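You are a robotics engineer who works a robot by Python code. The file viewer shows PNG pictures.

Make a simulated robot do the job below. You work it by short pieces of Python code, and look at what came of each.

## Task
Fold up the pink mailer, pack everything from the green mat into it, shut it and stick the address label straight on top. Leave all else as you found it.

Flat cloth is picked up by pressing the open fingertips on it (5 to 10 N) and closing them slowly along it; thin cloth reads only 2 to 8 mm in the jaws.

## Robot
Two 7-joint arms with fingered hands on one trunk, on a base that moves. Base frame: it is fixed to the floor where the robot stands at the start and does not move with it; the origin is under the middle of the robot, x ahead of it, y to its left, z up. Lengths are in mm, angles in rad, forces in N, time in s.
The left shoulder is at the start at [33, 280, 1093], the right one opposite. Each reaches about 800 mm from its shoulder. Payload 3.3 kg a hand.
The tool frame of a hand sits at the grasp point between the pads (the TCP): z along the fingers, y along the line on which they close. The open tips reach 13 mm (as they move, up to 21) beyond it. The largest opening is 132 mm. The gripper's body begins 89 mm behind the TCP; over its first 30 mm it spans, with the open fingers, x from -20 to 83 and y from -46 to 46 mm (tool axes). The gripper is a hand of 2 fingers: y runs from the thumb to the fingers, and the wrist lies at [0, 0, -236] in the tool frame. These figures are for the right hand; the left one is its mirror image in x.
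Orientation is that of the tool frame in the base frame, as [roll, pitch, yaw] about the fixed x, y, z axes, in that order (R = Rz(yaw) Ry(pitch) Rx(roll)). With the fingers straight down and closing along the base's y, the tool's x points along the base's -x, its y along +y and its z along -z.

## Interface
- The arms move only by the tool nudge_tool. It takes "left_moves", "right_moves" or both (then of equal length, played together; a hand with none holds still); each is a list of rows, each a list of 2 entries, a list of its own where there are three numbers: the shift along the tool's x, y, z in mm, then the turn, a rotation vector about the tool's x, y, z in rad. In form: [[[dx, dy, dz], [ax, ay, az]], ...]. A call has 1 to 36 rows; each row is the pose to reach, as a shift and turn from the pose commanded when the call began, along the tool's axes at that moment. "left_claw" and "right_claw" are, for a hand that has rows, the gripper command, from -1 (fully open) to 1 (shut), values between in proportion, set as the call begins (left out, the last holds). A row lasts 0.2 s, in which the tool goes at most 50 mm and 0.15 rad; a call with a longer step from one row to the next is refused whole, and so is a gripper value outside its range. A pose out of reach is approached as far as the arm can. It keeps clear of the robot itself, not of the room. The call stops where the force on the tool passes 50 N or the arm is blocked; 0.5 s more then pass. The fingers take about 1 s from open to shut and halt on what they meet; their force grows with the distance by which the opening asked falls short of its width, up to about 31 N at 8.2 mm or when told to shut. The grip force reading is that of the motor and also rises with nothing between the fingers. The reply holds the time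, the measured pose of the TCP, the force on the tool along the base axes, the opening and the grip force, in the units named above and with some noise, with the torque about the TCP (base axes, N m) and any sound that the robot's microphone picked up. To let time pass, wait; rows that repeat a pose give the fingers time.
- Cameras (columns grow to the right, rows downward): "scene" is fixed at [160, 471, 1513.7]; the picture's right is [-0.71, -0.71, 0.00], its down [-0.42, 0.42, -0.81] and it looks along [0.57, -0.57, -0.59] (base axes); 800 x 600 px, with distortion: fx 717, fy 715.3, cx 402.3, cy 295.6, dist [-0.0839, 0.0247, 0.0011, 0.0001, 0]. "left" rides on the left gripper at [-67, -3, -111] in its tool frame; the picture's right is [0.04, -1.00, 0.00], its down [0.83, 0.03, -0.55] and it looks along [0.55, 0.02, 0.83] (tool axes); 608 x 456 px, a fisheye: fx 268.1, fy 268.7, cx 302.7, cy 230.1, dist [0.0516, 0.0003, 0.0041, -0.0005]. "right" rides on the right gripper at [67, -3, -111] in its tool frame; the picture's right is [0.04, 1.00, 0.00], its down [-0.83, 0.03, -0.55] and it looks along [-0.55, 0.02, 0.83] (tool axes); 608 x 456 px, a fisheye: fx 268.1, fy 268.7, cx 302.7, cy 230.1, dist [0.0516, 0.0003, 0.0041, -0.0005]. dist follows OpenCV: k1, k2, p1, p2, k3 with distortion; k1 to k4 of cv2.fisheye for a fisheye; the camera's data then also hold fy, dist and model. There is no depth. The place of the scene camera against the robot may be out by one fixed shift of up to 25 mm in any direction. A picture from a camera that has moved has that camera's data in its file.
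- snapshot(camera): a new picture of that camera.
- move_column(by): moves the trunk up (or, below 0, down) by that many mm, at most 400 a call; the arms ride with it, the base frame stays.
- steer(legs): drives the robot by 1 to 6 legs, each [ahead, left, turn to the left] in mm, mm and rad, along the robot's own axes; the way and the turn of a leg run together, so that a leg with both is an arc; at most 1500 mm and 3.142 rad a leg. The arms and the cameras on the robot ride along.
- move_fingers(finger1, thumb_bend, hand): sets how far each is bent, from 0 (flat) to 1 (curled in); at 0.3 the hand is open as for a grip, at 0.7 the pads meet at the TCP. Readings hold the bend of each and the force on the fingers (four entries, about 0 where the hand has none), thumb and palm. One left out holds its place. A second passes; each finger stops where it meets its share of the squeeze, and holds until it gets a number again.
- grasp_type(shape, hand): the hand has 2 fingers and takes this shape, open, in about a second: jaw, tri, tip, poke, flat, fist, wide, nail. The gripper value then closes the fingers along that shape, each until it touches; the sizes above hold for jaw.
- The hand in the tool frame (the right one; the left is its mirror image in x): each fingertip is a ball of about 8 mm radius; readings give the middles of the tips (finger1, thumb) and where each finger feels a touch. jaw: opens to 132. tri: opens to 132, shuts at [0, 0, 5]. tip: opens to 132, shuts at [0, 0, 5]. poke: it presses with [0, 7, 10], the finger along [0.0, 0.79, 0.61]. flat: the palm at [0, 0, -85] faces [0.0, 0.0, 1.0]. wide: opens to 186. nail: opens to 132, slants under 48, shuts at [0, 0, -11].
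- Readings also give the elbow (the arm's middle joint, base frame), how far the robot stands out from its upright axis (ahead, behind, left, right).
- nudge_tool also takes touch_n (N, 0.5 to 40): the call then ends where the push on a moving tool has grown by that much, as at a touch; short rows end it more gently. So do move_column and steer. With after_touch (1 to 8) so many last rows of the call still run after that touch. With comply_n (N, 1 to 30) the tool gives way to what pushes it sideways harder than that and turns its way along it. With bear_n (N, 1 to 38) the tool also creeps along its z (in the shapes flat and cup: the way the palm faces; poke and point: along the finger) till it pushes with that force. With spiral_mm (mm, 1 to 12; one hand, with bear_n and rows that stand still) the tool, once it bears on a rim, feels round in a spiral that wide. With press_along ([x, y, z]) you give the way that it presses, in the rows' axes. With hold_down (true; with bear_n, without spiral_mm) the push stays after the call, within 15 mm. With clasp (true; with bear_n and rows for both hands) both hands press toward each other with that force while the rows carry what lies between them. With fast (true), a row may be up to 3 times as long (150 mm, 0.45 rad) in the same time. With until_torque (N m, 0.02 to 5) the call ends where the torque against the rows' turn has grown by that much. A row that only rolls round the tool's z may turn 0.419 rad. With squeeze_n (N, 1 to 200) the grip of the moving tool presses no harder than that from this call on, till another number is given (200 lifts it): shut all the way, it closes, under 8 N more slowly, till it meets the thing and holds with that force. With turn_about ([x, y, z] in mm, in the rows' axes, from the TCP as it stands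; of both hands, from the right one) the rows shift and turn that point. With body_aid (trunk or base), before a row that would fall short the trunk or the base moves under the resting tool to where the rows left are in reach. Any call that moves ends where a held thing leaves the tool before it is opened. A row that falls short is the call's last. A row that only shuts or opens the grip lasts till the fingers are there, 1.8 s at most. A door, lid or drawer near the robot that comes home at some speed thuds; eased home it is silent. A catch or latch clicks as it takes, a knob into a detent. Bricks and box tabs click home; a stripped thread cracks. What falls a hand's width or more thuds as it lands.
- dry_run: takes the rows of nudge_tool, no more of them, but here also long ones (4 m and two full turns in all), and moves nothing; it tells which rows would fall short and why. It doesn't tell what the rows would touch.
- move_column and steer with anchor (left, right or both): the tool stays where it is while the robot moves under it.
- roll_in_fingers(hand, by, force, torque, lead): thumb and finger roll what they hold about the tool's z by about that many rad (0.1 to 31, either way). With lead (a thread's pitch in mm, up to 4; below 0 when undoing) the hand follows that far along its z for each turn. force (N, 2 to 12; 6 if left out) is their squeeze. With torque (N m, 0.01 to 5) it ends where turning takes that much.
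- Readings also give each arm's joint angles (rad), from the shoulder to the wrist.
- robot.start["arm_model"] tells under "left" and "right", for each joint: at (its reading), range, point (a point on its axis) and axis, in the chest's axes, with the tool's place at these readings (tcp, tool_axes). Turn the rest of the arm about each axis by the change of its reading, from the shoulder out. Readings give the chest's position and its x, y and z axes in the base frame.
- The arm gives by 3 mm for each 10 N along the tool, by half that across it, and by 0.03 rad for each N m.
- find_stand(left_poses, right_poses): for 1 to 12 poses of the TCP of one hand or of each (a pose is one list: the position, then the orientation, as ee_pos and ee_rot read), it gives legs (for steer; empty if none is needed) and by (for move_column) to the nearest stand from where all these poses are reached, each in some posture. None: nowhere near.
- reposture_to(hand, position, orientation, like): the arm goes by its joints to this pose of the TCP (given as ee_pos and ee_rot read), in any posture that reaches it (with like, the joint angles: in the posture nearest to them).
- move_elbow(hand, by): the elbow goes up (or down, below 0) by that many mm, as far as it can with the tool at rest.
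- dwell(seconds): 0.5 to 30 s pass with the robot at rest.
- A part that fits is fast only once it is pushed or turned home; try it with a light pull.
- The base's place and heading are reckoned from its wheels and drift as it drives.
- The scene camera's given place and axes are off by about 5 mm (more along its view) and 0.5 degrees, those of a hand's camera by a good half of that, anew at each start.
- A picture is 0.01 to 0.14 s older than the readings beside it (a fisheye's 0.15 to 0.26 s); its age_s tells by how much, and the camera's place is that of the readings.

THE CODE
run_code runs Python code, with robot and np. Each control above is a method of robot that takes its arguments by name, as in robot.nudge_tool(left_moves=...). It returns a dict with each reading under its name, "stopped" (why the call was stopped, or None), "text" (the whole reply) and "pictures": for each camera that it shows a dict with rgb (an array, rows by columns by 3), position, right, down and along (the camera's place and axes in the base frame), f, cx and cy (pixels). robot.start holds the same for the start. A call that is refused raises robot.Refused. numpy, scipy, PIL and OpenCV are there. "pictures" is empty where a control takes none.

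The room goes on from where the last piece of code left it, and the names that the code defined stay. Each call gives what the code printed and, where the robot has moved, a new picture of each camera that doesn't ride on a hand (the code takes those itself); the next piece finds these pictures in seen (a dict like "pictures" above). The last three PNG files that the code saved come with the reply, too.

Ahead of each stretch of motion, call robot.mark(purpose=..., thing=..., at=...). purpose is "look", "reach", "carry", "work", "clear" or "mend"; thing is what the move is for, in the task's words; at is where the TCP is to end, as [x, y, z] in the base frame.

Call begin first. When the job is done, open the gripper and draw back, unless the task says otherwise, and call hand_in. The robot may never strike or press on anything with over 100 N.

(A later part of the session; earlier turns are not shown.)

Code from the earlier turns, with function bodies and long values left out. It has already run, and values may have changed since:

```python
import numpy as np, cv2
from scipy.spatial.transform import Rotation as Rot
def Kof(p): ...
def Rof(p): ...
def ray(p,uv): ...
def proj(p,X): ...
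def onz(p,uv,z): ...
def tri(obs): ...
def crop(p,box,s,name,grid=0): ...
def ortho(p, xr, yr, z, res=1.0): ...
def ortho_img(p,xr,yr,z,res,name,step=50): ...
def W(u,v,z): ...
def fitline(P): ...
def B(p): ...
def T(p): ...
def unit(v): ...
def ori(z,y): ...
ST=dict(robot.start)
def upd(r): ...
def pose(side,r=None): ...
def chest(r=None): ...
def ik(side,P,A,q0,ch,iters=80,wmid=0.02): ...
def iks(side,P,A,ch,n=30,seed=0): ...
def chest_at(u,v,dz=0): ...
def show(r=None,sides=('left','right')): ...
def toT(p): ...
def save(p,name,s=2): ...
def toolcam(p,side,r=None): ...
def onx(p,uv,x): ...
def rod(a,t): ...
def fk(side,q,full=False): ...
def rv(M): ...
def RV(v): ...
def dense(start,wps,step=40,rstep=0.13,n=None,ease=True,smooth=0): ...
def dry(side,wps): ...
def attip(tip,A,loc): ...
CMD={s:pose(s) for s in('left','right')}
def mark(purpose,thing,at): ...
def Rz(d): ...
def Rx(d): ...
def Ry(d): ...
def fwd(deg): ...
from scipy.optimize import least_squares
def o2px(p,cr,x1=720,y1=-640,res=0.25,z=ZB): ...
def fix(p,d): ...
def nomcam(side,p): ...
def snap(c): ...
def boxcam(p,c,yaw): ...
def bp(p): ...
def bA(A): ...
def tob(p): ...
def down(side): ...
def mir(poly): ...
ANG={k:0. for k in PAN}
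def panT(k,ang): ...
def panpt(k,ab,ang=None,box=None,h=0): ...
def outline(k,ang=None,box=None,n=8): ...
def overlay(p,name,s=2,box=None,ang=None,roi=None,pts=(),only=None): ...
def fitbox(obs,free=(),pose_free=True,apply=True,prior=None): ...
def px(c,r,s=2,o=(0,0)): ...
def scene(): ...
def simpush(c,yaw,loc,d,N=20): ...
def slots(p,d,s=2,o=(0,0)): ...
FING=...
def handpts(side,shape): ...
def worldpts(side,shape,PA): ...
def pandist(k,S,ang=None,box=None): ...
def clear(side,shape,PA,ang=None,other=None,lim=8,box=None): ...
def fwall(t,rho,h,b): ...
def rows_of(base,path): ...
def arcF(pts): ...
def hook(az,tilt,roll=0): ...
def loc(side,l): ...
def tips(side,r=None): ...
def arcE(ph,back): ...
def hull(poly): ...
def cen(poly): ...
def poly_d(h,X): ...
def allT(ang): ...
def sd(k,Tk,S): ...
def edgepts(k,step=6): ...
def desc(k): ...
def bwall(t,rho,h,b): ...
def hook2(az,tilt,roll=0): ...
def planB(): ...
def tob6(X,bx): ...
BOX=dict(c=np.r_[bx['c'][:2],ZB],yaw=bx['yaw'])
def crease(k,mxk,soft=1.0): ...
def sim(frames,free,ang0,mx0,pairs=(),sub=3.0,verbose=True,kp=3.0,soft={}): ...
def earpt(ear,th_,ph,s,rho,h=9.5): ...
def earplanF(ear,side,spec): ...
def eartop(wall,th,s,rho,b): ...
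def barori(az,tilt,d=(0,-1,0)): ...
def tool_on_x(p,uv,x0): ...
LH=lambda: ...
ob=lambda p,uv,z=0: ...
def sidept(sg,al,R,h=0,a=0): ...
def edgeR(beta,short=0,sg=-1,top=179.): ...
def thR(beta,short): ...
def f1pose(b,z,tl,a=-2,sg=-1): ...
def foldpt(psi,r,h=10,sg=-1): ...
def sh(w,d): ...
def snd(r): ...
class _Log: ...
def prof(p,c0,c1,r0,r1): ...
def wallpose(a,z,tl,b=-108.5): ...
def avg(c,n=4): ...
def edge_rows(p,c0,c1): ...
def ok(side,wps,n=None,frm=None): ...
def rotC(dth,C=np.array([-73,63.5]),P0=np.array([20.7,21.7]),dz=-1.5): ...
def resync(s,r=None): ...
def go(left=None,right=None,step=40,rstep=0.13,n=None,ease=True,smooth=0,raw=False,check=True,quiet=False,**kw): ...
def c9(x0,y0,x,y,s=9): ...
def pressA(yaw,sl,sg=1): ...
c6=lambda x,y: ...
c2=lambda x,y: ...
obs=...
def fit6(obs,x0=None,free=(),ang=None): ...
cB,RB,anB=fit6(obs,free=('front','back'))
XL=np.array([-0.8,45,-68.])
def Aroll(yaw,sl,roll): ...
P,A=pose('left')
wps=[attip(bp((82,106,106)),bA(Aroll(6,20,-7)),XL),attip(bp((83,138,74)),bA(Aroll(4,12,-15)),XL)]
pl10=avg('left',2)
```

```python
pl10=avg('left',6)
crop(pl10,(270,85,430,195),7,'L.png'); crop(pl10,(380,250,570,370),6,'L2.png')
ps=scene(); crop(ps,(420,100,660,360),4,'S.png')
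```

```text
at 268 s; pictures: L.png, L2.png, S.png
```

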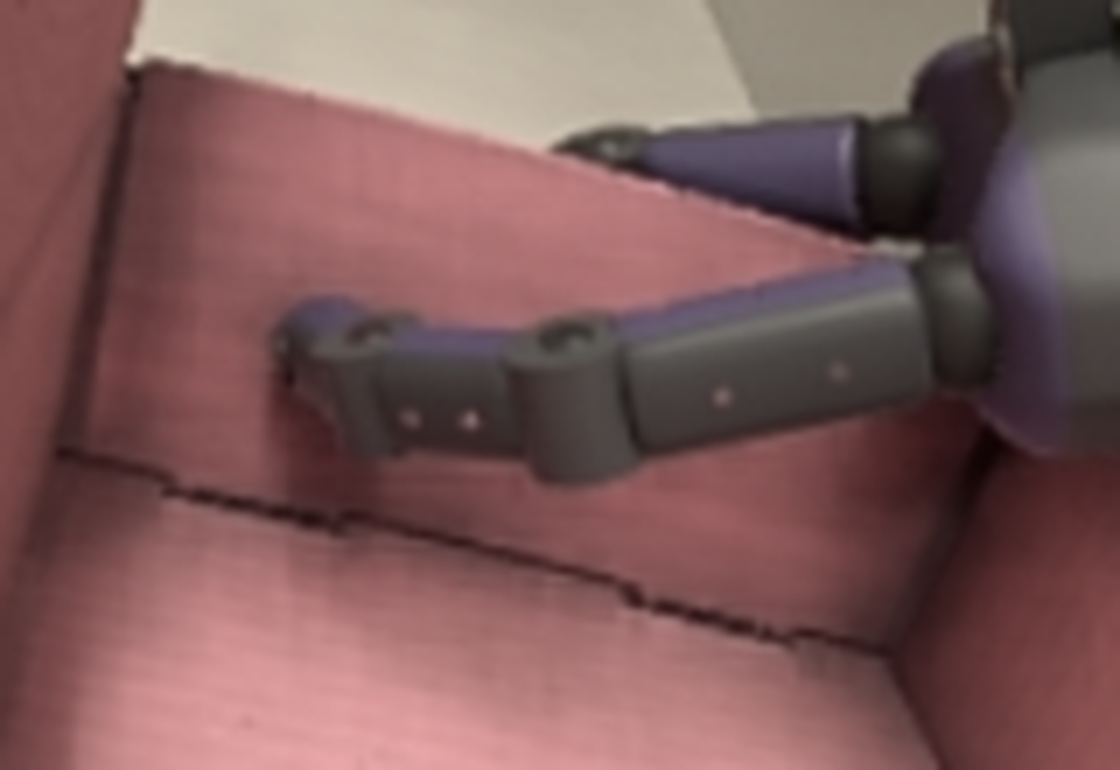

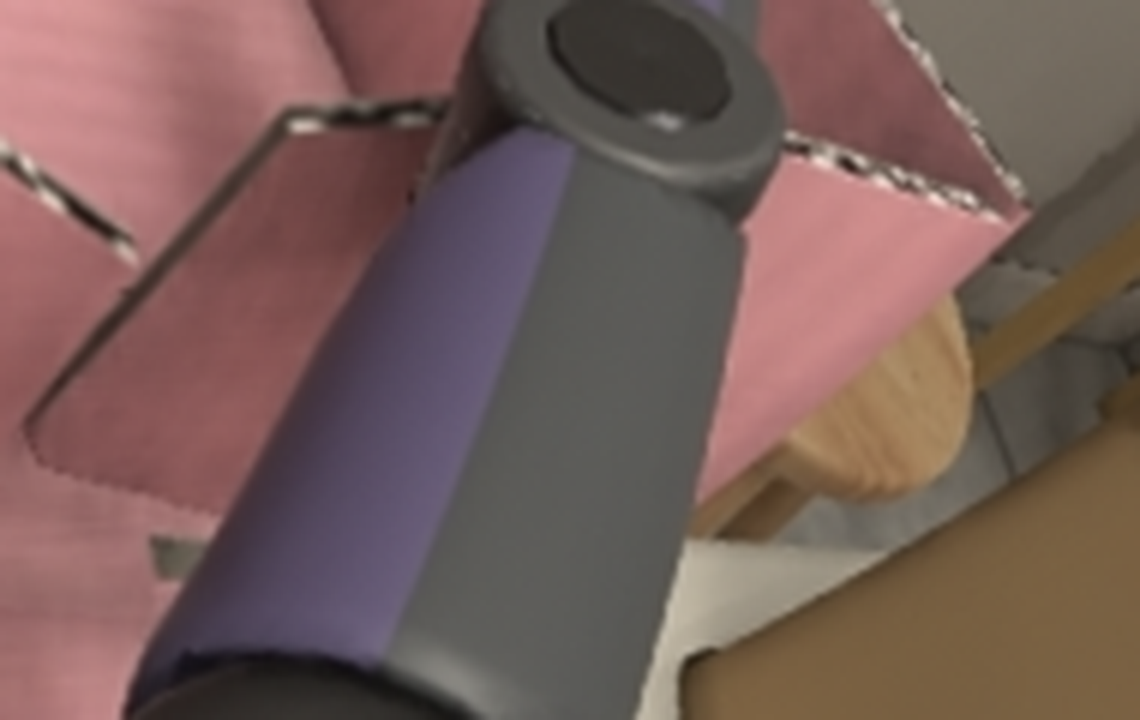

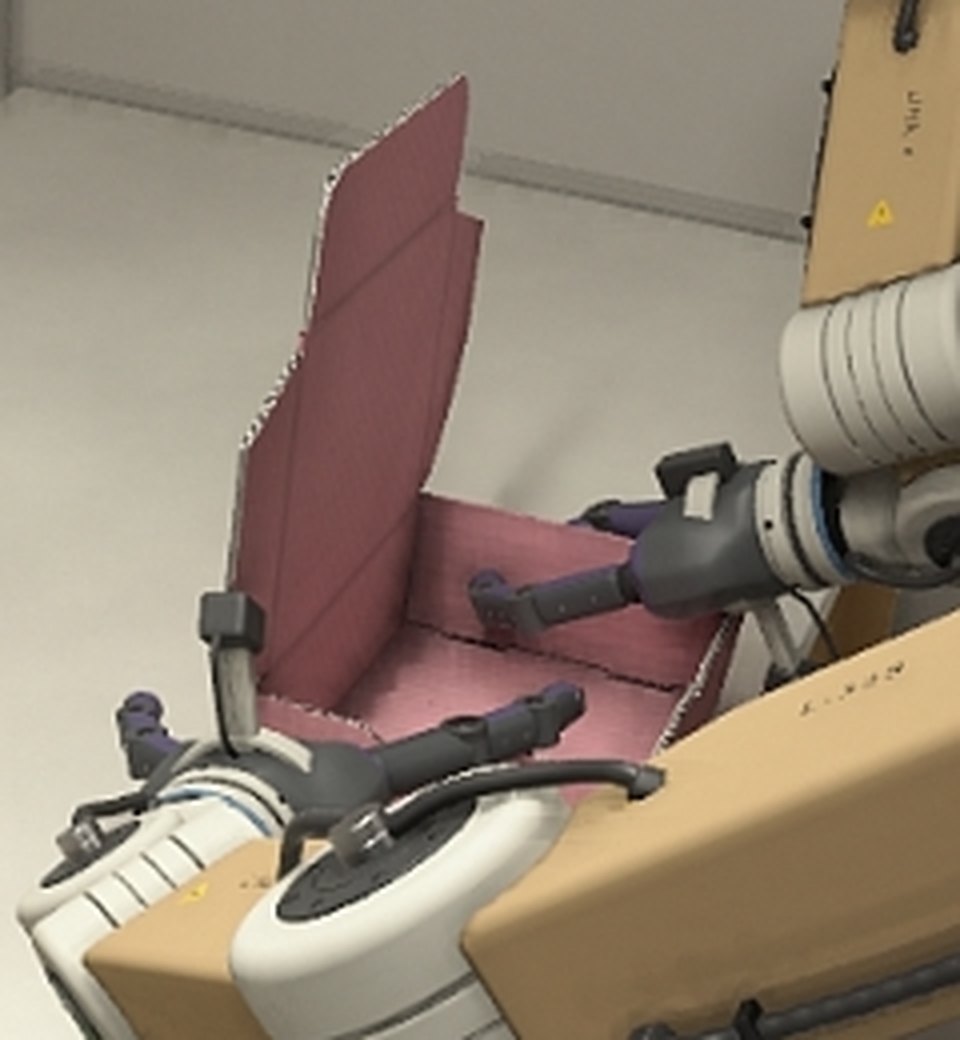

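```python
c7=lambda x,y:c9(270,85,x,y,7); c6=lambda x,y:c9(380,250,x,y,6)
obs=[(pl10,'base',(54,-103.3),c7(162,490)),(pl10,'base',(24,-103.3),c7(342,535)),(pl10,'base',(-24,-103.3),c7(622,603)),(pl10,'base',(-54,-103.3),c7(792,648)),
(pl10,'inR',(71,-184),c7(143,68)),(pl10,'front',(-138,11),c2(945,373)),(pl10,'front',(-138,-11),c2(918,341)),(pl10,'back',(138.5,109),c2(450,440)),(pl10,'front',(-138,109),c6(1022,205)),
(pl10,'base',(-24,107.7),c6(157,579)),(pl10,'base',(-24,103.3),c6(150,535)),(pl10,'base',(73.5,111.5),c2(444,658)),
(pl10,'beL',(133,153),c2(710,514)),(pl10,'beL',(120,178),c2(805,584)),(pl10,'feL',(-120,178),c6(285,118)),(pl10,'feL',(-76,178),c6(28,435))]
cB,RB,anB=fit6(obs,free=('front','back','beL','feL'))
fitbox(obs,free=('front','back','beL','feL'))
ANG['lid']=0
overlay(pl10,'L.png',2,only=['front','back','beL','feL','base','lid','dustL','inR'])
for s in ('left','right'):
    P,A=pose(s); print(s,tob(P),np.round(Rz(BOX['yaw']).T@A,2).tolist(),[tob(P+A@np.array(t)) for t in ST[s+'_fingertips']])
```

```text
c [ 545.4 -584.   818.6] rpy [7.5 0.  2.7] {'front': np.float64(85.7), 'back': np.float64(88.5), 'beL': np.float64(87.8), 'feL': np.float64(98.3)} res [-0.6  0.5 -0.   0.1  0.5  0.3 -0.1  0.2 -0.6 -1.2 -0.3 -1.7  0.9  1.   0.8 -0.4 -0.1  0.3  0.9  0.1  0.6  0.6  1.5  0.5 -1.3  0.2  0.4 -0.1  1.3
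 -0.8 -4.   0.5]
fit [ 536.5 -606.9  802.8] 3.96 {'front': np.float64(78.2), 'back': np.float64(80.1), 'beL': np.float64(88.1), 'feL': np.float64(95.5)} res [  7.1  -5.6   6.   -6.6   3.6  -7.2   1.4  -7.8   7.5  -2.   -3.1   8.7   1.    9.5  13.7  32.4 -28.8  10.8 -10.4 -13.9 -10.1 -12.3  29.7  -7.3
 -16.3  11.  -17.1  -4.6   4.8   7.9  -1.6  -9.7]
left [58.8 87.8 71.5] [[-0.26, 0.97, -0.01], [0.21, 0.05, -0.98], [-0.94, -0.26, -0.21]] [array([142.5,  94.4,  50.1]), array([-26.3,  86.8,  95. ])]
right [ 42.1 -82.9  33.8] [[-0.5, 0.16, 0.85], [0.09, 0.99, -0.13], [-0.86, 0.01, -0.51]] [array([ 41.8, -83.2,  33.6]), array([  44.6, -102.4,   30.7])]
at 268 s; pictures: L.png
```

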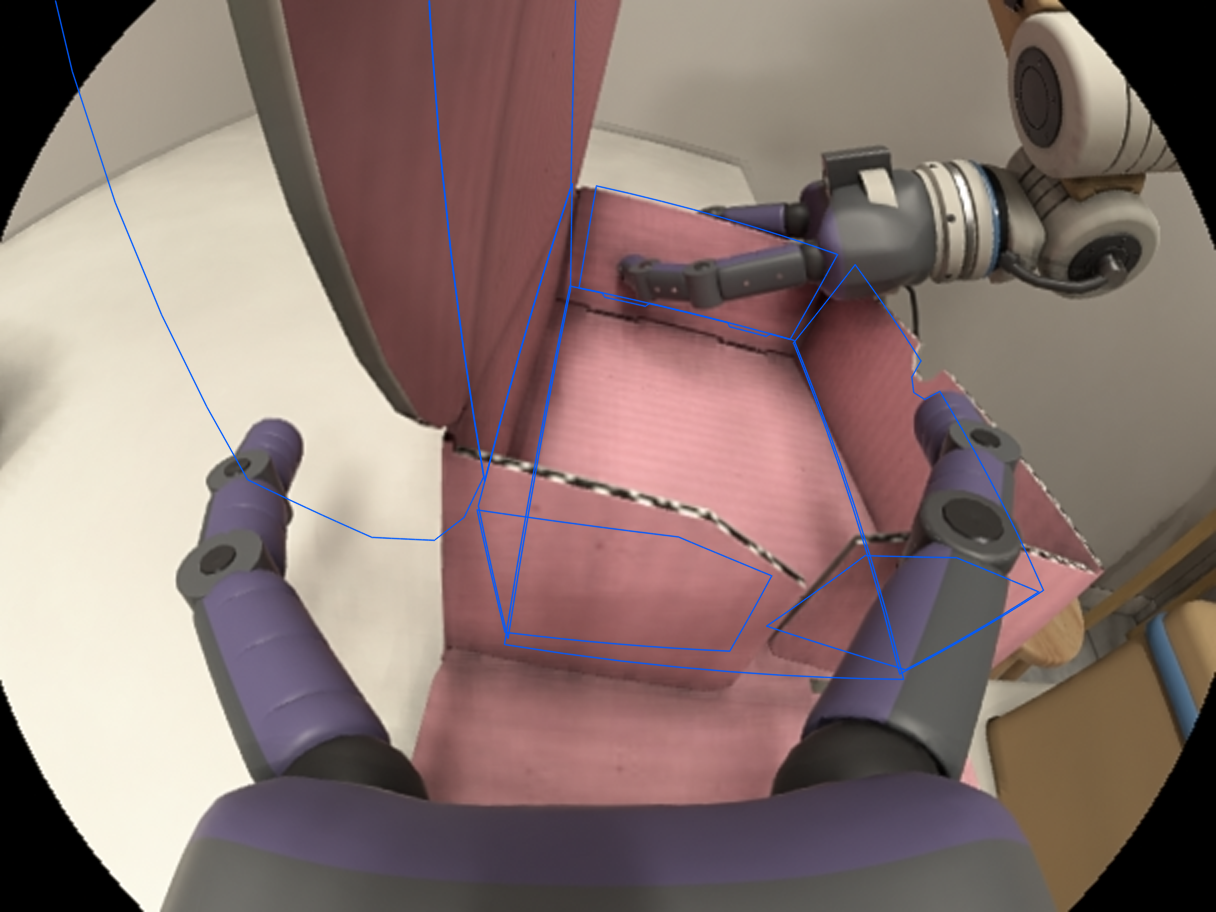

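```python
e=cB+RB@np.array([0,-111.5,0]); BOX['yaw']=2.7; BOX['c']=np.r_[(e+Rz(2.7)@np.array([0,111.5,0]))[:2],802.8]; ANG.update(anB); print(BOX)
Pl,Al=CMD['left']
p1=(Pl-Al[:,2]*100,Al)
mark('mend','pink mailer',p1[0])
r=go(left=[p1],n=5,touch_n=None) if False else go(left=[p1],n=5,quiet=True)
Pr,Ar=CMD['right']
wr=[(Pr+[15,0,0],Ar),(Pr+[15,4.5,0],Ar)]
BOX['c']=BOX['c']+[15,0,0]
p2=(bp((2,172,104)),bA(pressA(4,24)))
r=go(left=[p2],right=wr,n=7,left_claw=1,right_claw=1,squeeze_n=14)
pl11=avg('left',4); save(pl11,'L.png',2)
```

```text
{'c': array([ 545.3, -583. ,  802.8]), 'yaw': 2.7}
NOTE ['stops so far: 1, the hardest at 54 N']
NOTE ['stops so far: 1, the hardest at 54 N']
t 272.4 stopped: None {}
left P [ 554.7 -413.7  906. ] z [0.1, -0.91, -0.41] y [0.99, 0.11, -0.01] F [ 0.3 -0.7  0.2] w 110.8 gf 0.0 ff [0.0, 0.0, 0.0, 0.1, 0.0, 0.1]
    q [1.059, 0.7, -1.731, 1.644, -0.166, 0.293, 2.489] elbow [ 403.5   -2.6 1140. ] tips [[-0.3, 61.2, 5.4], [-0.4, -64.0, 5.5]]
right P [ 602.3 -682.9  834.8] z [0.86, -0.07, -0.51] y [0.09, 1.0, 0.0] F [ 0.3 -0.9  4.4] w 8.8 gf 13.7 ff [13.1, 0.0, 0.1, 0.0, 15.2, 0.1]
    q [1.272, 0.188, -2.416, 1.791, -1.232, -1.508, 2.096] elbow [ 460.6 -765.7 1158.3] tips [[-0.2, -0.9, -0.7], [0.5, -19.3, 5.5]]
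at 273 s; pictures: scene, L.png
```

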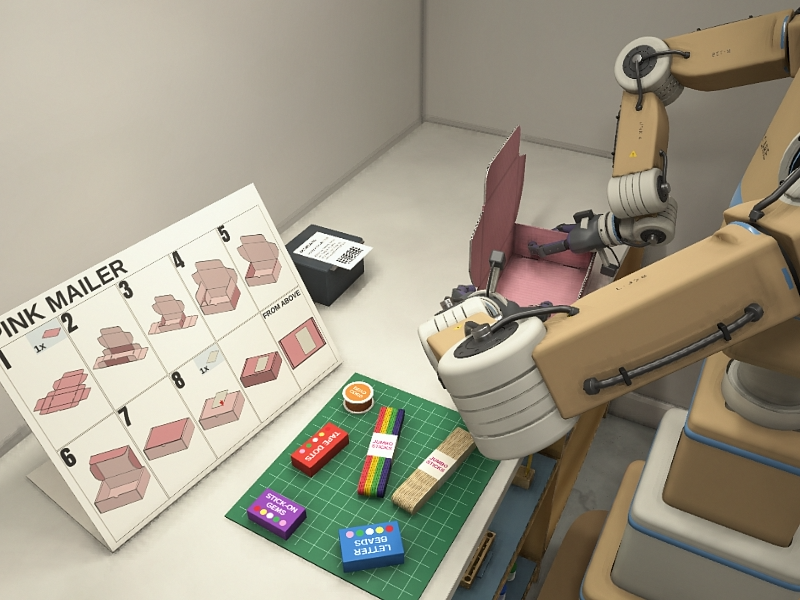

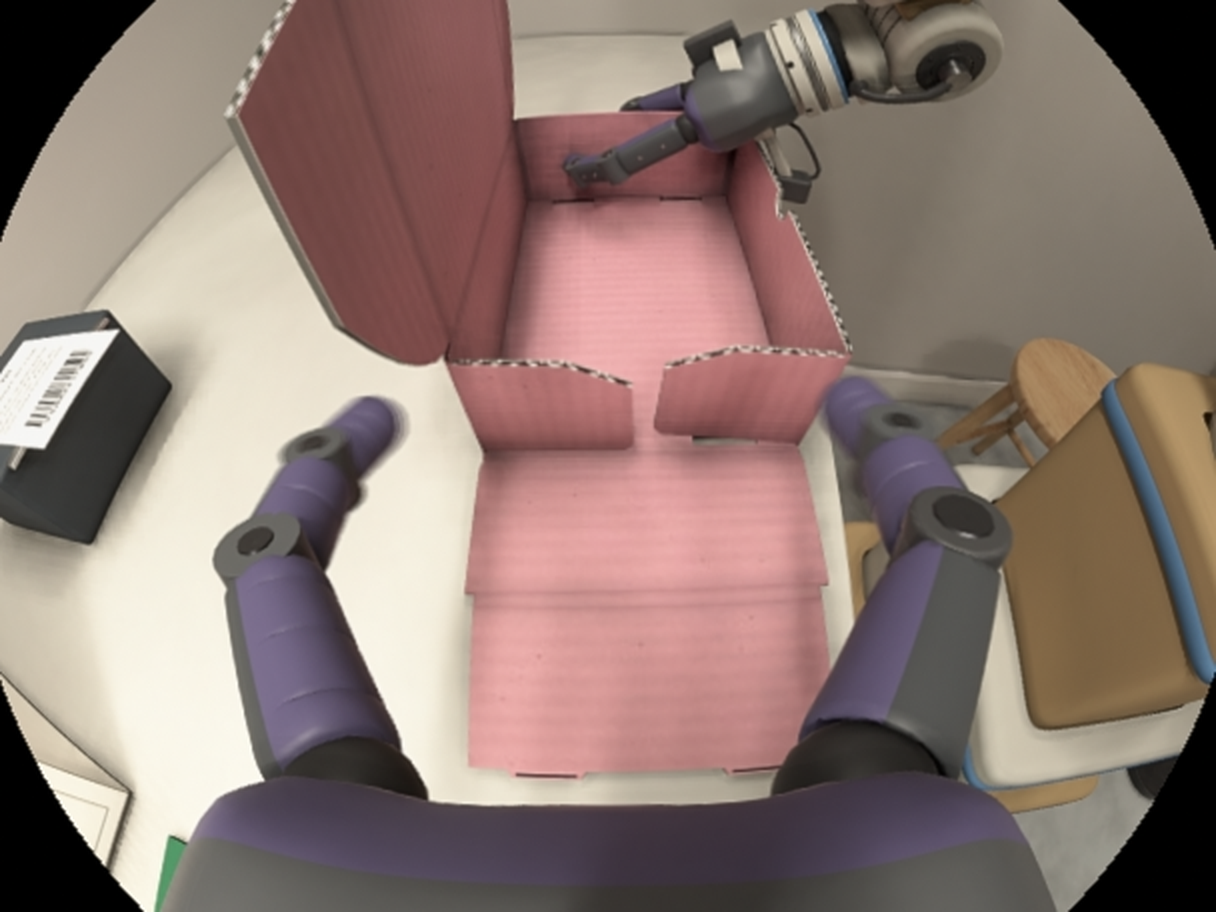

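```python
pl11=avg('left',4); save(pl11,'L.png',2); crop(pl11,(245,45,395,115),8,'L2.png')
```

```text
at 275 s; pictures: L.png, L2.png
```

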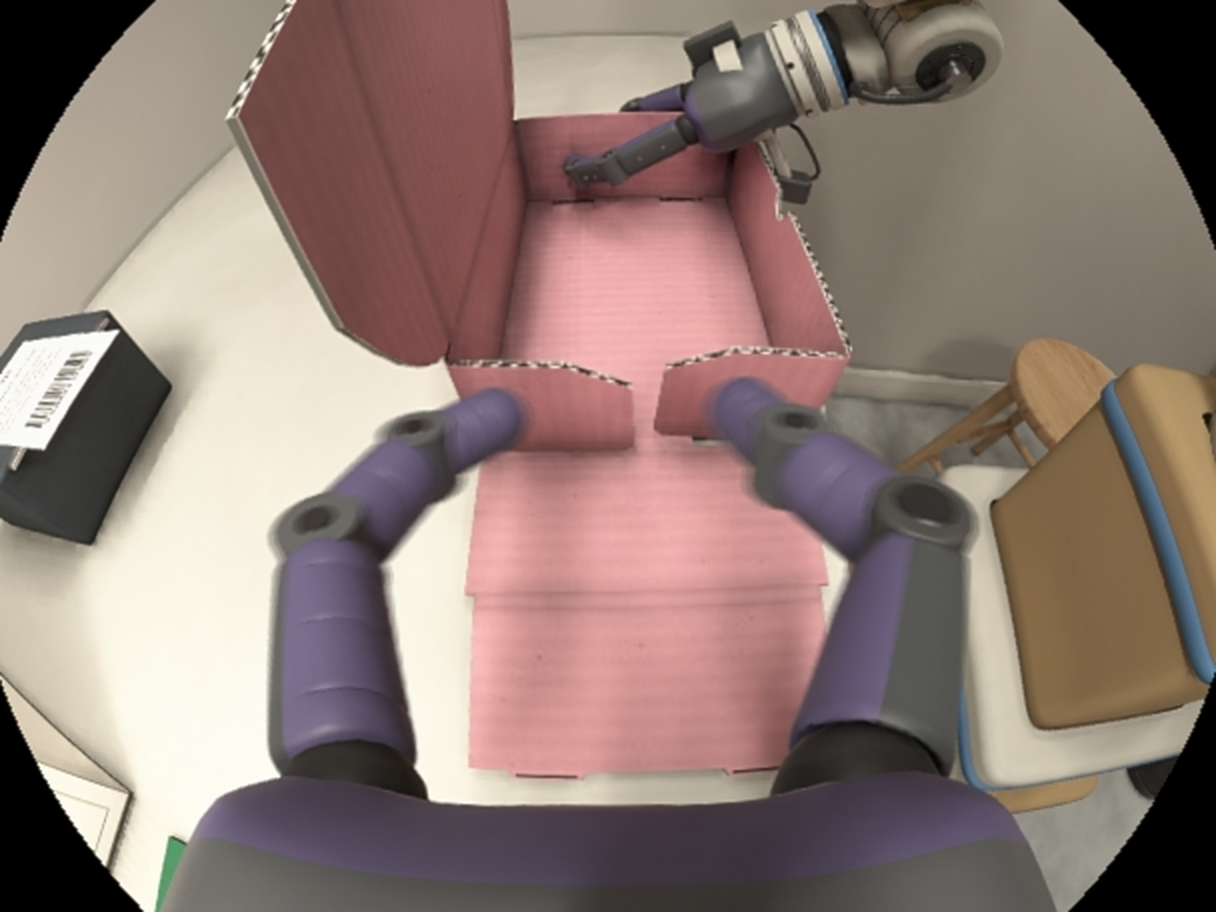

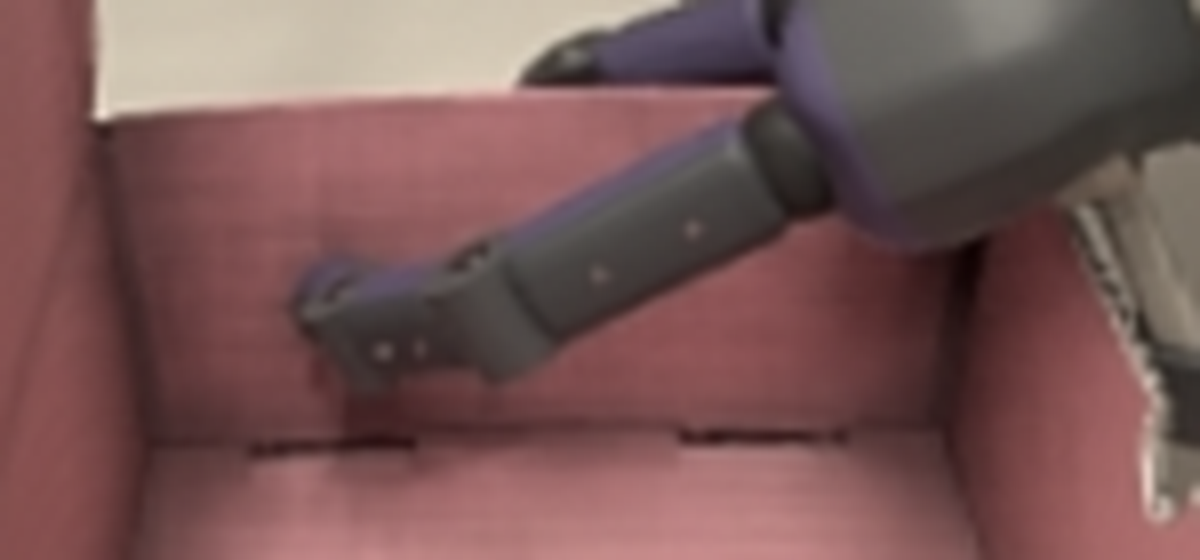

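```python
c8=lambda x,y:c9(245,45,x,y,8)
obs=[(pl11,'base',(54,-103.3),c8(248,459)),(pl11,'base',(24,-103.3),c8(415,452)),(pl11,'base',(-24,-103.3),c8(680,445)),(pl11,'base',(-54,-103.3),c8(848,445)),
(pl11,'inR',(71,-184),c8(105,125)),(pl11,'back',(138.5,109),c2(447,359)),(pl11,'front',(-138,109),c2(851,352)),
(pl11,'outL',(75,178),c2(466,593)),(pl11,'outL',(-75,178),c2(829,585)),(pl11,'inL',(68,247),c2(470,768)),(pl11,'base',(73.5,111.5),c2(482,451)),(pl11,'base',(-73.5,111.5),c2(799,445)),
(pl11,'beL',(120,178),c2(631,383)),(pl11,'beL',(76,178),c2(633,447)),(pl11,'feL',(-120,178),c2(666,367)),(pl11,'feL',(-76,178),c2(655,432))]
cB,RB,anB=fit6(obs,free=('front','back','beL','feL'))
fitbox(obs,free=('front','back','beL','feL'))
r=upd(robot.dwell(seconds=0.5)) if False else ST
for s in ('left','right'):
    P,A=pose(s); print(s,tob(P),np.round(Rz(BOX['yaw']).T@A,2).tolist(),[tob(P+A@np.array(t)) for t in ST[s+'_fingertips']])
overlay(pl11,'L.png',2,only=['front','back','beL','feL','base','lid','dustL','inR','outL','inL'])
```

```text
c [ 556.9 -587.1  803.6] rpy [0.2 0.2 5.8] {'front': np.float64(85.1), 'back': np.float64(88.6), 'beL': np.float64(87.8), 'feL': np.float64(91.6)} res [ 0.1 -0.2  0.  -0.3  0.3 -0.2 -0.1 -0.1  0.4 -0.5 -0.1 -0.8 -0.9 -0.7 -0.4  0.1  0.1 -1.2 -0.3  0.2  1.2  2.4 -0.6  1.5 -0.   0.2 -0.1 -0.2  1.
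 -0.2 -0.6  0.2]
fit [ 557.1 -587.7  802.8] 5.8 {'front': np.float64(84.9), 'back': np.float64(88.2), 'beL': np.float64(87.9), 'feL': np.float64(91.9)} res [ 0.1 -0.3 -0.1 -0.4  0.1 -0.1 -0.3  0.   0.6 -0.5  0.1 -0.2 -1.2  0.4  0.1 -0.1 -0.7 -1.2  0.5 -0.6  1.6  2.4 -1.1  1.8 -0.2  0.3 -0.2 -0.4  1.3
 -0.  -0.7 -0. ]
left [ 15.2 173.4 103.2] [[-0.01, 1.0, 0.0], [0.41, 0.01, -0.91], [-0.91, -0.01, -0.41]] [array([ 76.4, 168.8, 100.9]), array([-48.8, 167.7, 101.6])]
right [ 35.4 -99.3  32. ] [[-0.5, 0.19, 0.85], [0.1, 0.98, -0.16], [-0.86, 0.0, -0.51]] [array([  34.7, -100.1,   32.5]), array([  36.2, -119.1,   28.7])]
at 275 s; pictures: L.png
```

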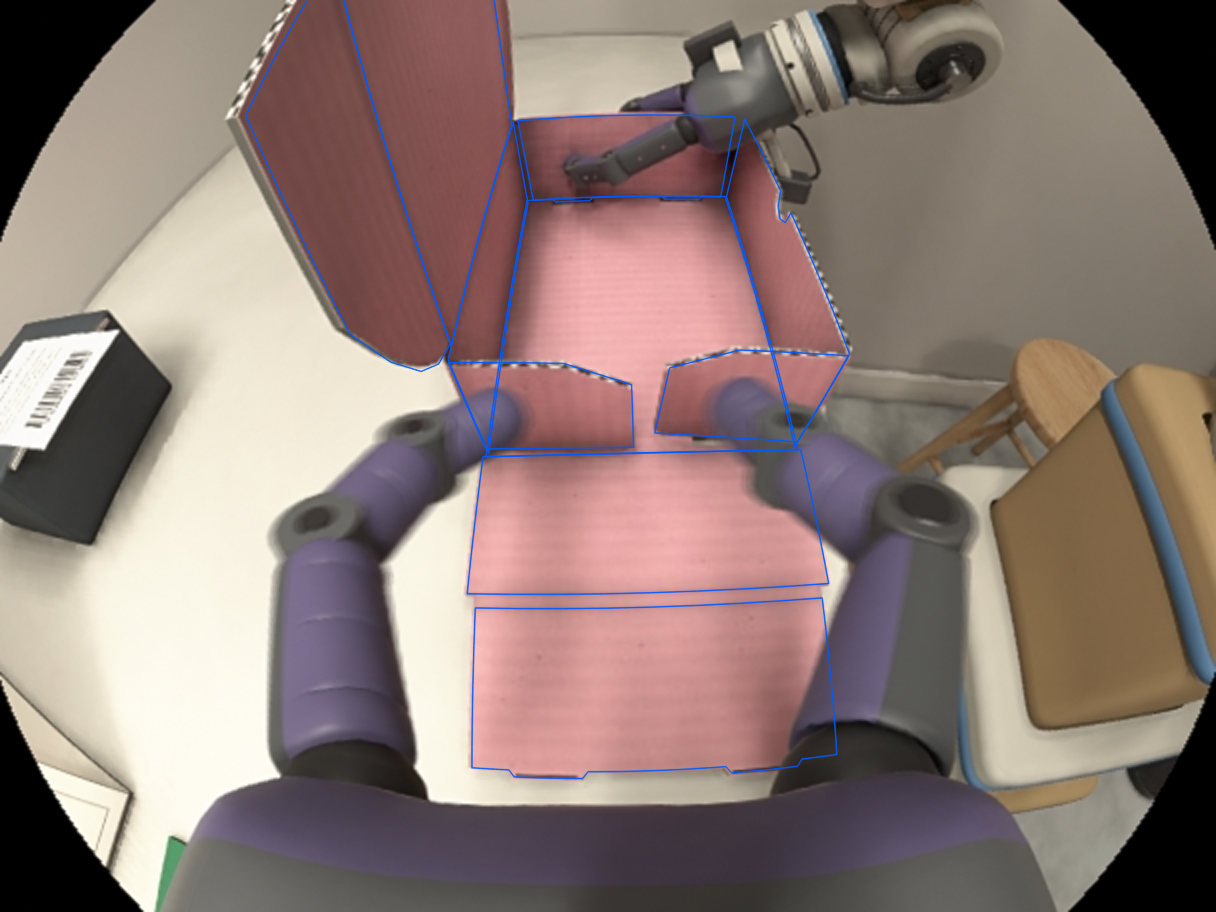

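```python
print(FING['o20'])
FING['shut']={k:np.array(v,float).copy() for k,v in FING['o20'].items()} if isinstance(FING['o20'],dict) else None
pl12=snap('left'); save(pl12,'L.png',2)
```

```text
{'th': [(-30, -92), (-45, -45), (-31, -14), (-17, 4)], 'f1': [(30, -92), (45, -45), (31, -14), (17, 4)]}
at 276 s; pictures: L.png
```

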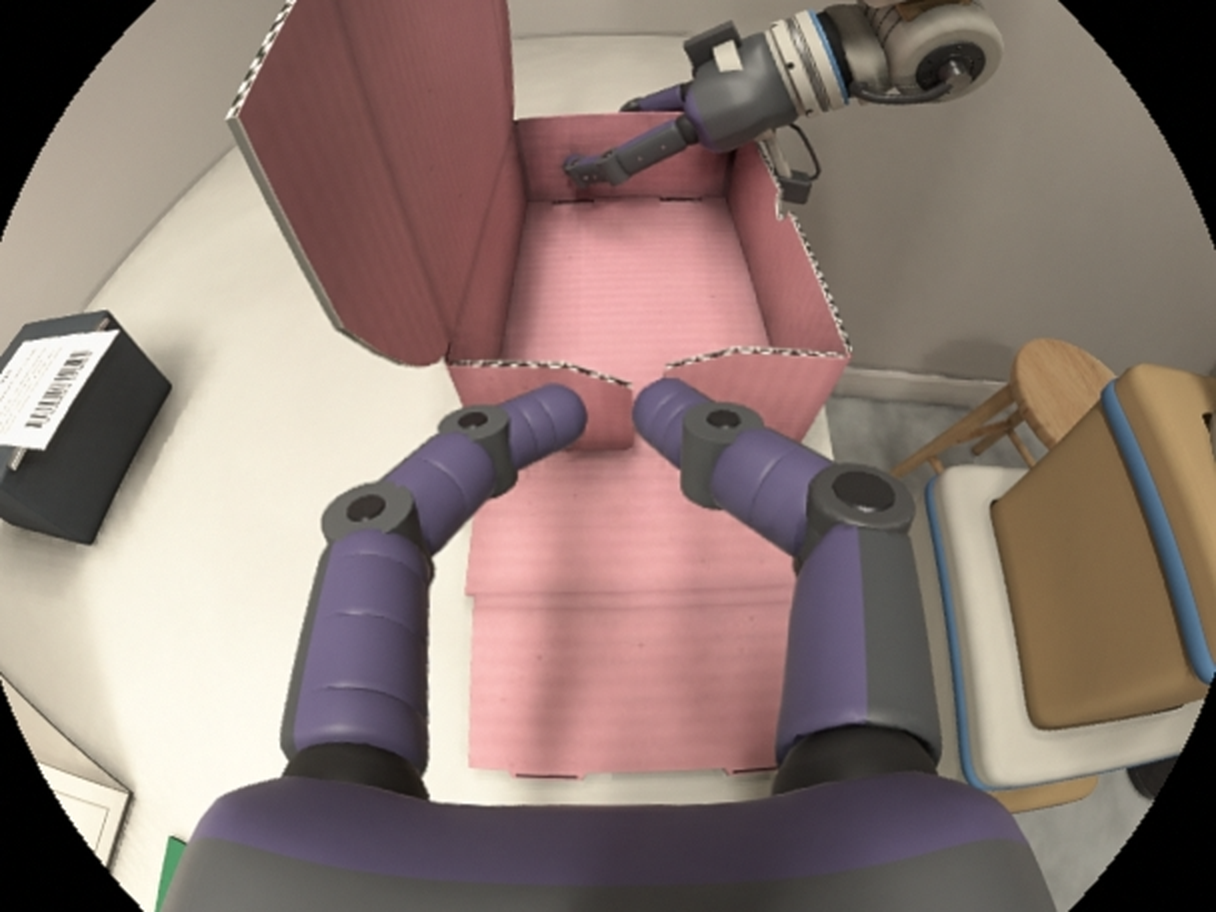

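```python
FING['shut']={'th':[(-30,-92),(-42,-42),(-25,-9),(-8,5)],'f1':[(30,-92),(42,-42),(25,-9),(8,5)]}
FING['pinch']={'th':[(-30,-92),(-46,-44),(-34,-11),(-19,5)],'f1':[(30,-92),(38,-42),(17,-11),(-1,0)]}
ch=chest(); q0=np.array(ST['left_joint angles'])
oth=('right','pinch',pose('right'))
for a in (18,24):
 for yaw in (0,6):
  for sl,ro in ((30,0),(38,0),(45,0),(36,-15),(42,-15)):
    A=bA(pressA(yaw,sl)@Rz(ro)); PA=attip(bp((a,-105,76)),A,(0,0,5))
    q,err,pts=ik('left',PA[0],PA[1],q0,ch)
    c=clear('left','shut',PA,other=oth,lim=6); c={k:v for k,v in c.items() if not k.endswith(('topR','inR','outR'))}
    print(a,yaw,sl,ro,np.round(q,2).tolist(),round(err,1),c)
```

```text
18 0 30 0 [1.06, -0.35, -1.75, 0.55, -0.27, 0.33, 2.61] 0.0 {'th~f1': 4.8, 'th~palm': -1.9, 'f1-lid': 4.1, 'wrist-lid': 1.7, 'wrist-tuck': 3.2, 'wrist-dustL': 1.5}
18 0 38 0 [1.17, -0.38, -1.88, 0.62, -0.34, 0.26, 2.79] 5.6 {'th~f1': 10.6, 'th~palm': 1.7, 'f1-lid': 4.1, 'wrist-lid': 4.8, 'wrist-tuck': 1.4}
18 0 45 0 [1.19, -0.38, -1.72, 0.64, -0.59, 0.17, 2.68] 38.6 {'th~f1': 15.8, 'th~palm': 4.1, 'f1-lid': 4.1, 'wrist-tuck': 1.4}
18 0 36 -15 [1.14, -0.38, -1.83, 0.58, -0.34, 0.28, 2.98] 2.4 {'th~palm': 4.8, 'f1-lid': 5.6, 'wrist-lid': 2.9, 'wrist-tuck': 1.4, 'wrist-dustL': 5.7}
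18 0 42 -15 [1.18, -0.38, -1.78, 0.64, -0.47, 0.18, 2.98] 14.3 {'th~palm': 5.3, 'f1-lid': 5.6, 'wrist-tuck': 1.4}
18 6 30 0 [1.03, -0.28, -1.71, 0.75, -0.23, 0.1, 2.64] 0.0 {'th~f1': 5.2, 'th~palm': -3.9}
18 6 38 0 [1.12, -0.35, -1.73, 0.7, -0.39, 0.06, 2.72] 0.0 {'th~f1': 11.5, 'th~palm': 0.8}
18 6 45 0 [1.15, -0.38, -1.65, 0.7, -0.56, -0.02, 2.71] 12.9 {'th~f1': 17.1, 'th~palm': 0.6}
18 6 36 -15 [1.08, -0.32, -1.66, 0.72, -0.38, 0.05, 2.9] 0.0 {'th~palm': 1.8}
18 6 42 -15 [1.14, -0.38, -1.69, 0.68, -0.49, 0.03, 2.98] 4.3 {'th~palm': 3.1}
24 0 30 0 [1.08, -0.38, -1.86, 0.49, -0.2, 0.39, 2.72] 0.1 {'th~f1': 7.8, 'th~palm': 3.4, 'f1-lid': -1.9, 'palm-lid': 3.6, 'wrist-lid': -4.3, 'wrist-tuck': -2.6, 'wrist-dustL': -4.5}
24 0 38 0 [1.18, -0.38, -1.9, 0.61, -0.32, 0.27, 2.81] 9.0 {'th~f1': 13.5, 'th~palm': 6.6, 'f1-lid': -1.9, 'palm-lid': 3.5, 'wrist-lid': -0.8, 'wrist-tuck': -4.6, 'wrist-dustL': 4.0}
24 0 45 0 [1.19, -0.38, -1.73, 0.62, -0.59, 0.19, 2.68] 42.1 {'th~palm': 9.8, 'f1-lid': -1.9, 'palm-lid': 3.5, 'wrist-lid': 4.6, 'wrist-tuck': -4.6}
24 0 36 -15 [1.14, -0.38, -1.83, 0.56, -0.33, 0.29, 2.98] 6.0 {'th~palm': 10.6, 'f1-lid': -0.4, 'palm-lid': 4.4, 'wrist-lid': -2.9, 'wrist-tuck': -4.6, 'wrist-dustL': 0.1}
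24 0 42 -15 [1.19, -0.38, -1.78, 0.63, -0.47, 0.19, 2.98] 17.6 {'th~palm': 11.0, 'f1-lid': -0.4, 'palm-lid': 4.4, 'wrist-lid': 4.5, 'wrist-tuck': -4.6}
24 6 30 0 [1.03, -0.29, -1.71, 0.7, -0.24, 0.14, 2.64] 0.0 {'th~f1': 7.7, 'th~palm': 1.1, 'f1-lid': 2.6}
24 6 38 0 [1.12, -0.37, -1.73, 0.65, -0.39, 0.1, 2.72] 0.1 {'th~f1': 13.7, 'th~palm': 5.2, 'f1-lid': 2.2}
24 6 45 0 [1.17, -0.38, -1.67, 0.69, -0.55, 0.0, 2.73] 15.9 {'th~palm': 6.5, 'f1-lid': 1.8}
24 6 36 -15 [1.08, -0.34, -1.67, 0.66, -0.39, 0.08, 2.9] 0.0 {'th~palm': 7.8, 'f1-lid': 4.4}
24 6 42 -15 [1.15, -0.38, -1.7, 0.66, -0.48, 0.05, 2.98] 7.4 {'th~palm': 8.9, 'f1-lid': 4.2}
at 276 s; pictures: none, as the robot has not moved
```

```python
BOXold=dict(BOX); BOX['c']=BOX['c']+[0,22,0]
wr=(bp((35,-102,32)),bA(Rz(-1)@fwd(59)))
print(ok('right',[wr],n=5))
mark('mend','pink mailer',wr[0])
try: r=go(right=[wr],n=5,right_claw=1,squeeze_n=10)
except Exception: BOX.update(BOXold); raise
show(sides=['left'])
pl12=avg('left',3); overlay(pl12,'L.png',2,only=['front','back','beL','feL','base','lid','dustL','inR','outL','inL'])
```

```text
short: row 3, 4, 5 (row 3: joint 3 at its end (1 is at the shoulder); short by 5.0 mm and 0.052 rad; another
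DRY: right hand would fall short: row 3, 4, 5 (row 3: joint 3 at its end (1 is at the shoulder); short by 5.0 mm and 0.052 rad; another posture of the arm reaches the last pose; with body_aid the robot looks for a place from which the rows are in reach)
right fingertips at the last pose, as now bent (base frame): [[773.0, -456.0, 836.0], [786.0, -472.0, 832.0]]
Traceback (most recent call last):
  File "code180", line 6, in <module>
    try: r=go(right=[wr],n=5,right_claw=1,squeeze_n=10)
           ~~^^^^^^^^^^^^^^^^^^^^^^^^^^^^^^^^^^^^^^^^^^
  File "code164", line 19, in go
    print('DRY:',t); raise RuntimeError('not in reach')
                     ^^^^^^^^^^^^^^^^^^^^^^^^^^^^^^^^^^
RuntimeError: not in reach
at 276 s; pictures: scene
```

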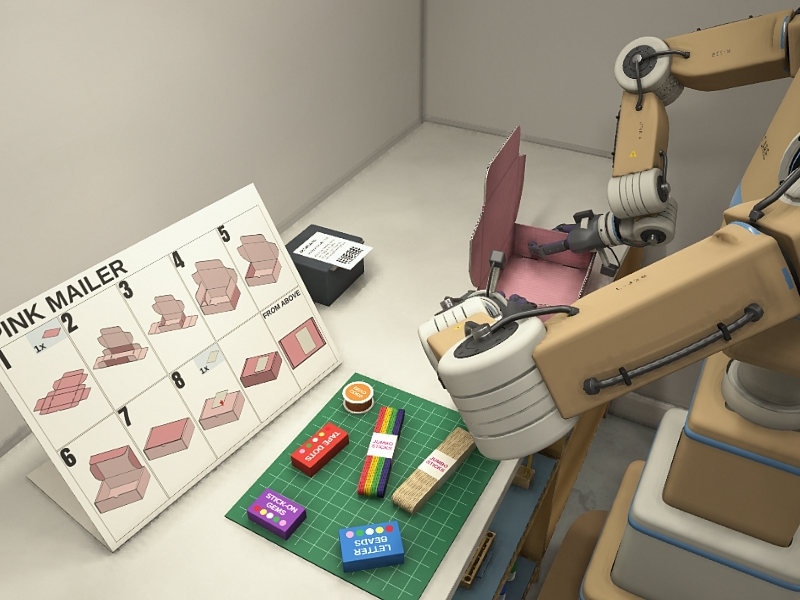

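```python
for du in (0,-8):
 for dv in (22,32):
  out=[]
  for yw in (-11,-8,-5,-2):
   for tl in (59,61):
    wr=(bp((35,-102,32))+[du,dv,0],bA(Rz(yw)@fwd(tl)))
    out.append((yw,tl,ok('right',[wr],n=5)[:2]))
  print(du,dv,out)
```

```text
0 22 [(-11, 59, 'OK'), (-11, 61, 'OK'), (-8, 59, 'OK'), (-8, 61, 'OK'), (-5, 59, 'sh'), (-5, 61, 'OK'), (-2, 59, 'sh'), (-2, 61, 'sh')]
0 32 [(-11, 59, 'OK'), (-11, 61, 'OK'), (-8, 59, 'OK'), (-8, 61, 'OK'), (-5, 59, 'sh'), (-5, 61, 'OK'), (-2, 59, 'sh'), (-2, 61, 'sh')]
-8 22 [(-11, 59, 'OK'), (-11, 61, 'OK'), (-8, 59, 'OK'), (-8, 61, 'OK'), (-5, 59, 'OK'), (-5, 61, 'OK'), (-2, 59, 'sh'), (-2, 61, 'sh')]
-8 32 [(-11, 59, 'OK'), (-11, 61, 'OK'), (-8, 59, 'OK'), (-8, 61, 'OK'), (-5, 59, 'OK'), (-5, 61, 'OK'), (-2, 59, 'sh'), (-2, 61, 'sh')]
at 276 s; pictures: scene
```

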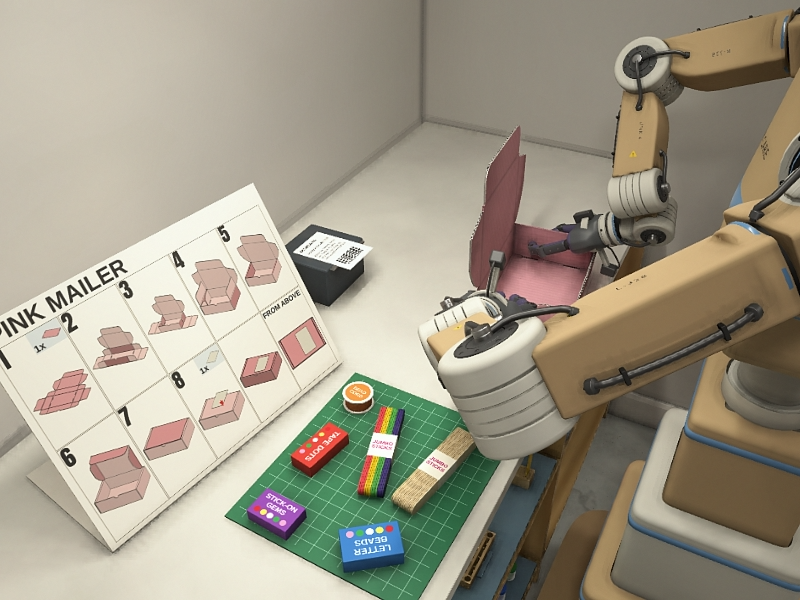

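```python
wr=(bp((35,-101.5,32))+[-8,24,0],bA(Rz(-5)@fwd(59)))
mark('mend','pink mailer',wr[0])
r=go(right=[wr],n=5,right_claw=1,squeeze_n=10)
BOX['c']=BOX['c']+[-4,22,0]; BOX['yaw']-=2
show(sides=['left'])
pl12=avg('left',3); save(pl12,'L.png',2); crop(pl12,(240,45,400,115),8,'L2.png')
```

```text
NOTE ['stops so far: 1, the hardest at 54 N']
t 277.5 stopped: None {}
right P [ 596.6 -663.   835.6] z [0.86, 0.0, -0.51] y [-0.0, 1.0, 0.0] F [ 0.  -0.5  0.1] w 8.5 gf 10.3 ff [9.7, 0.0, 0.0, 0.0, 9.5, 0.0]
    q [1.321, 0.07, -2.541, 1.813, -1.255, -1.477, 2.225] elbow [ 468.9 -731.  1165.3] tips [[-0.8, -0.5, -0.2], [0.5, -19.3, 5.5]]
t 277.5 stopped: None {}
left P [ 554.1 -414.5  907. ] z [0.1, -0.91, -0.41] y [0.99, 0.11, -0.01] F [ 0.7 -0.8  0.8] w 0.0 gf 13.9 ff [0.0, 0.1, 0.1, 0.1, 0.1, 0.0]
    q [1.061, 0.702, -1.73, 1.649, -0.168, 0.291, 2.491] elbow [ 404.8   -3.9 1140.4] tips [[-0.3, 5.8, 5.3], [-0.3, -6.6, 4.0]]
at 278 s; pictures: scene, L.png, L2.png
```

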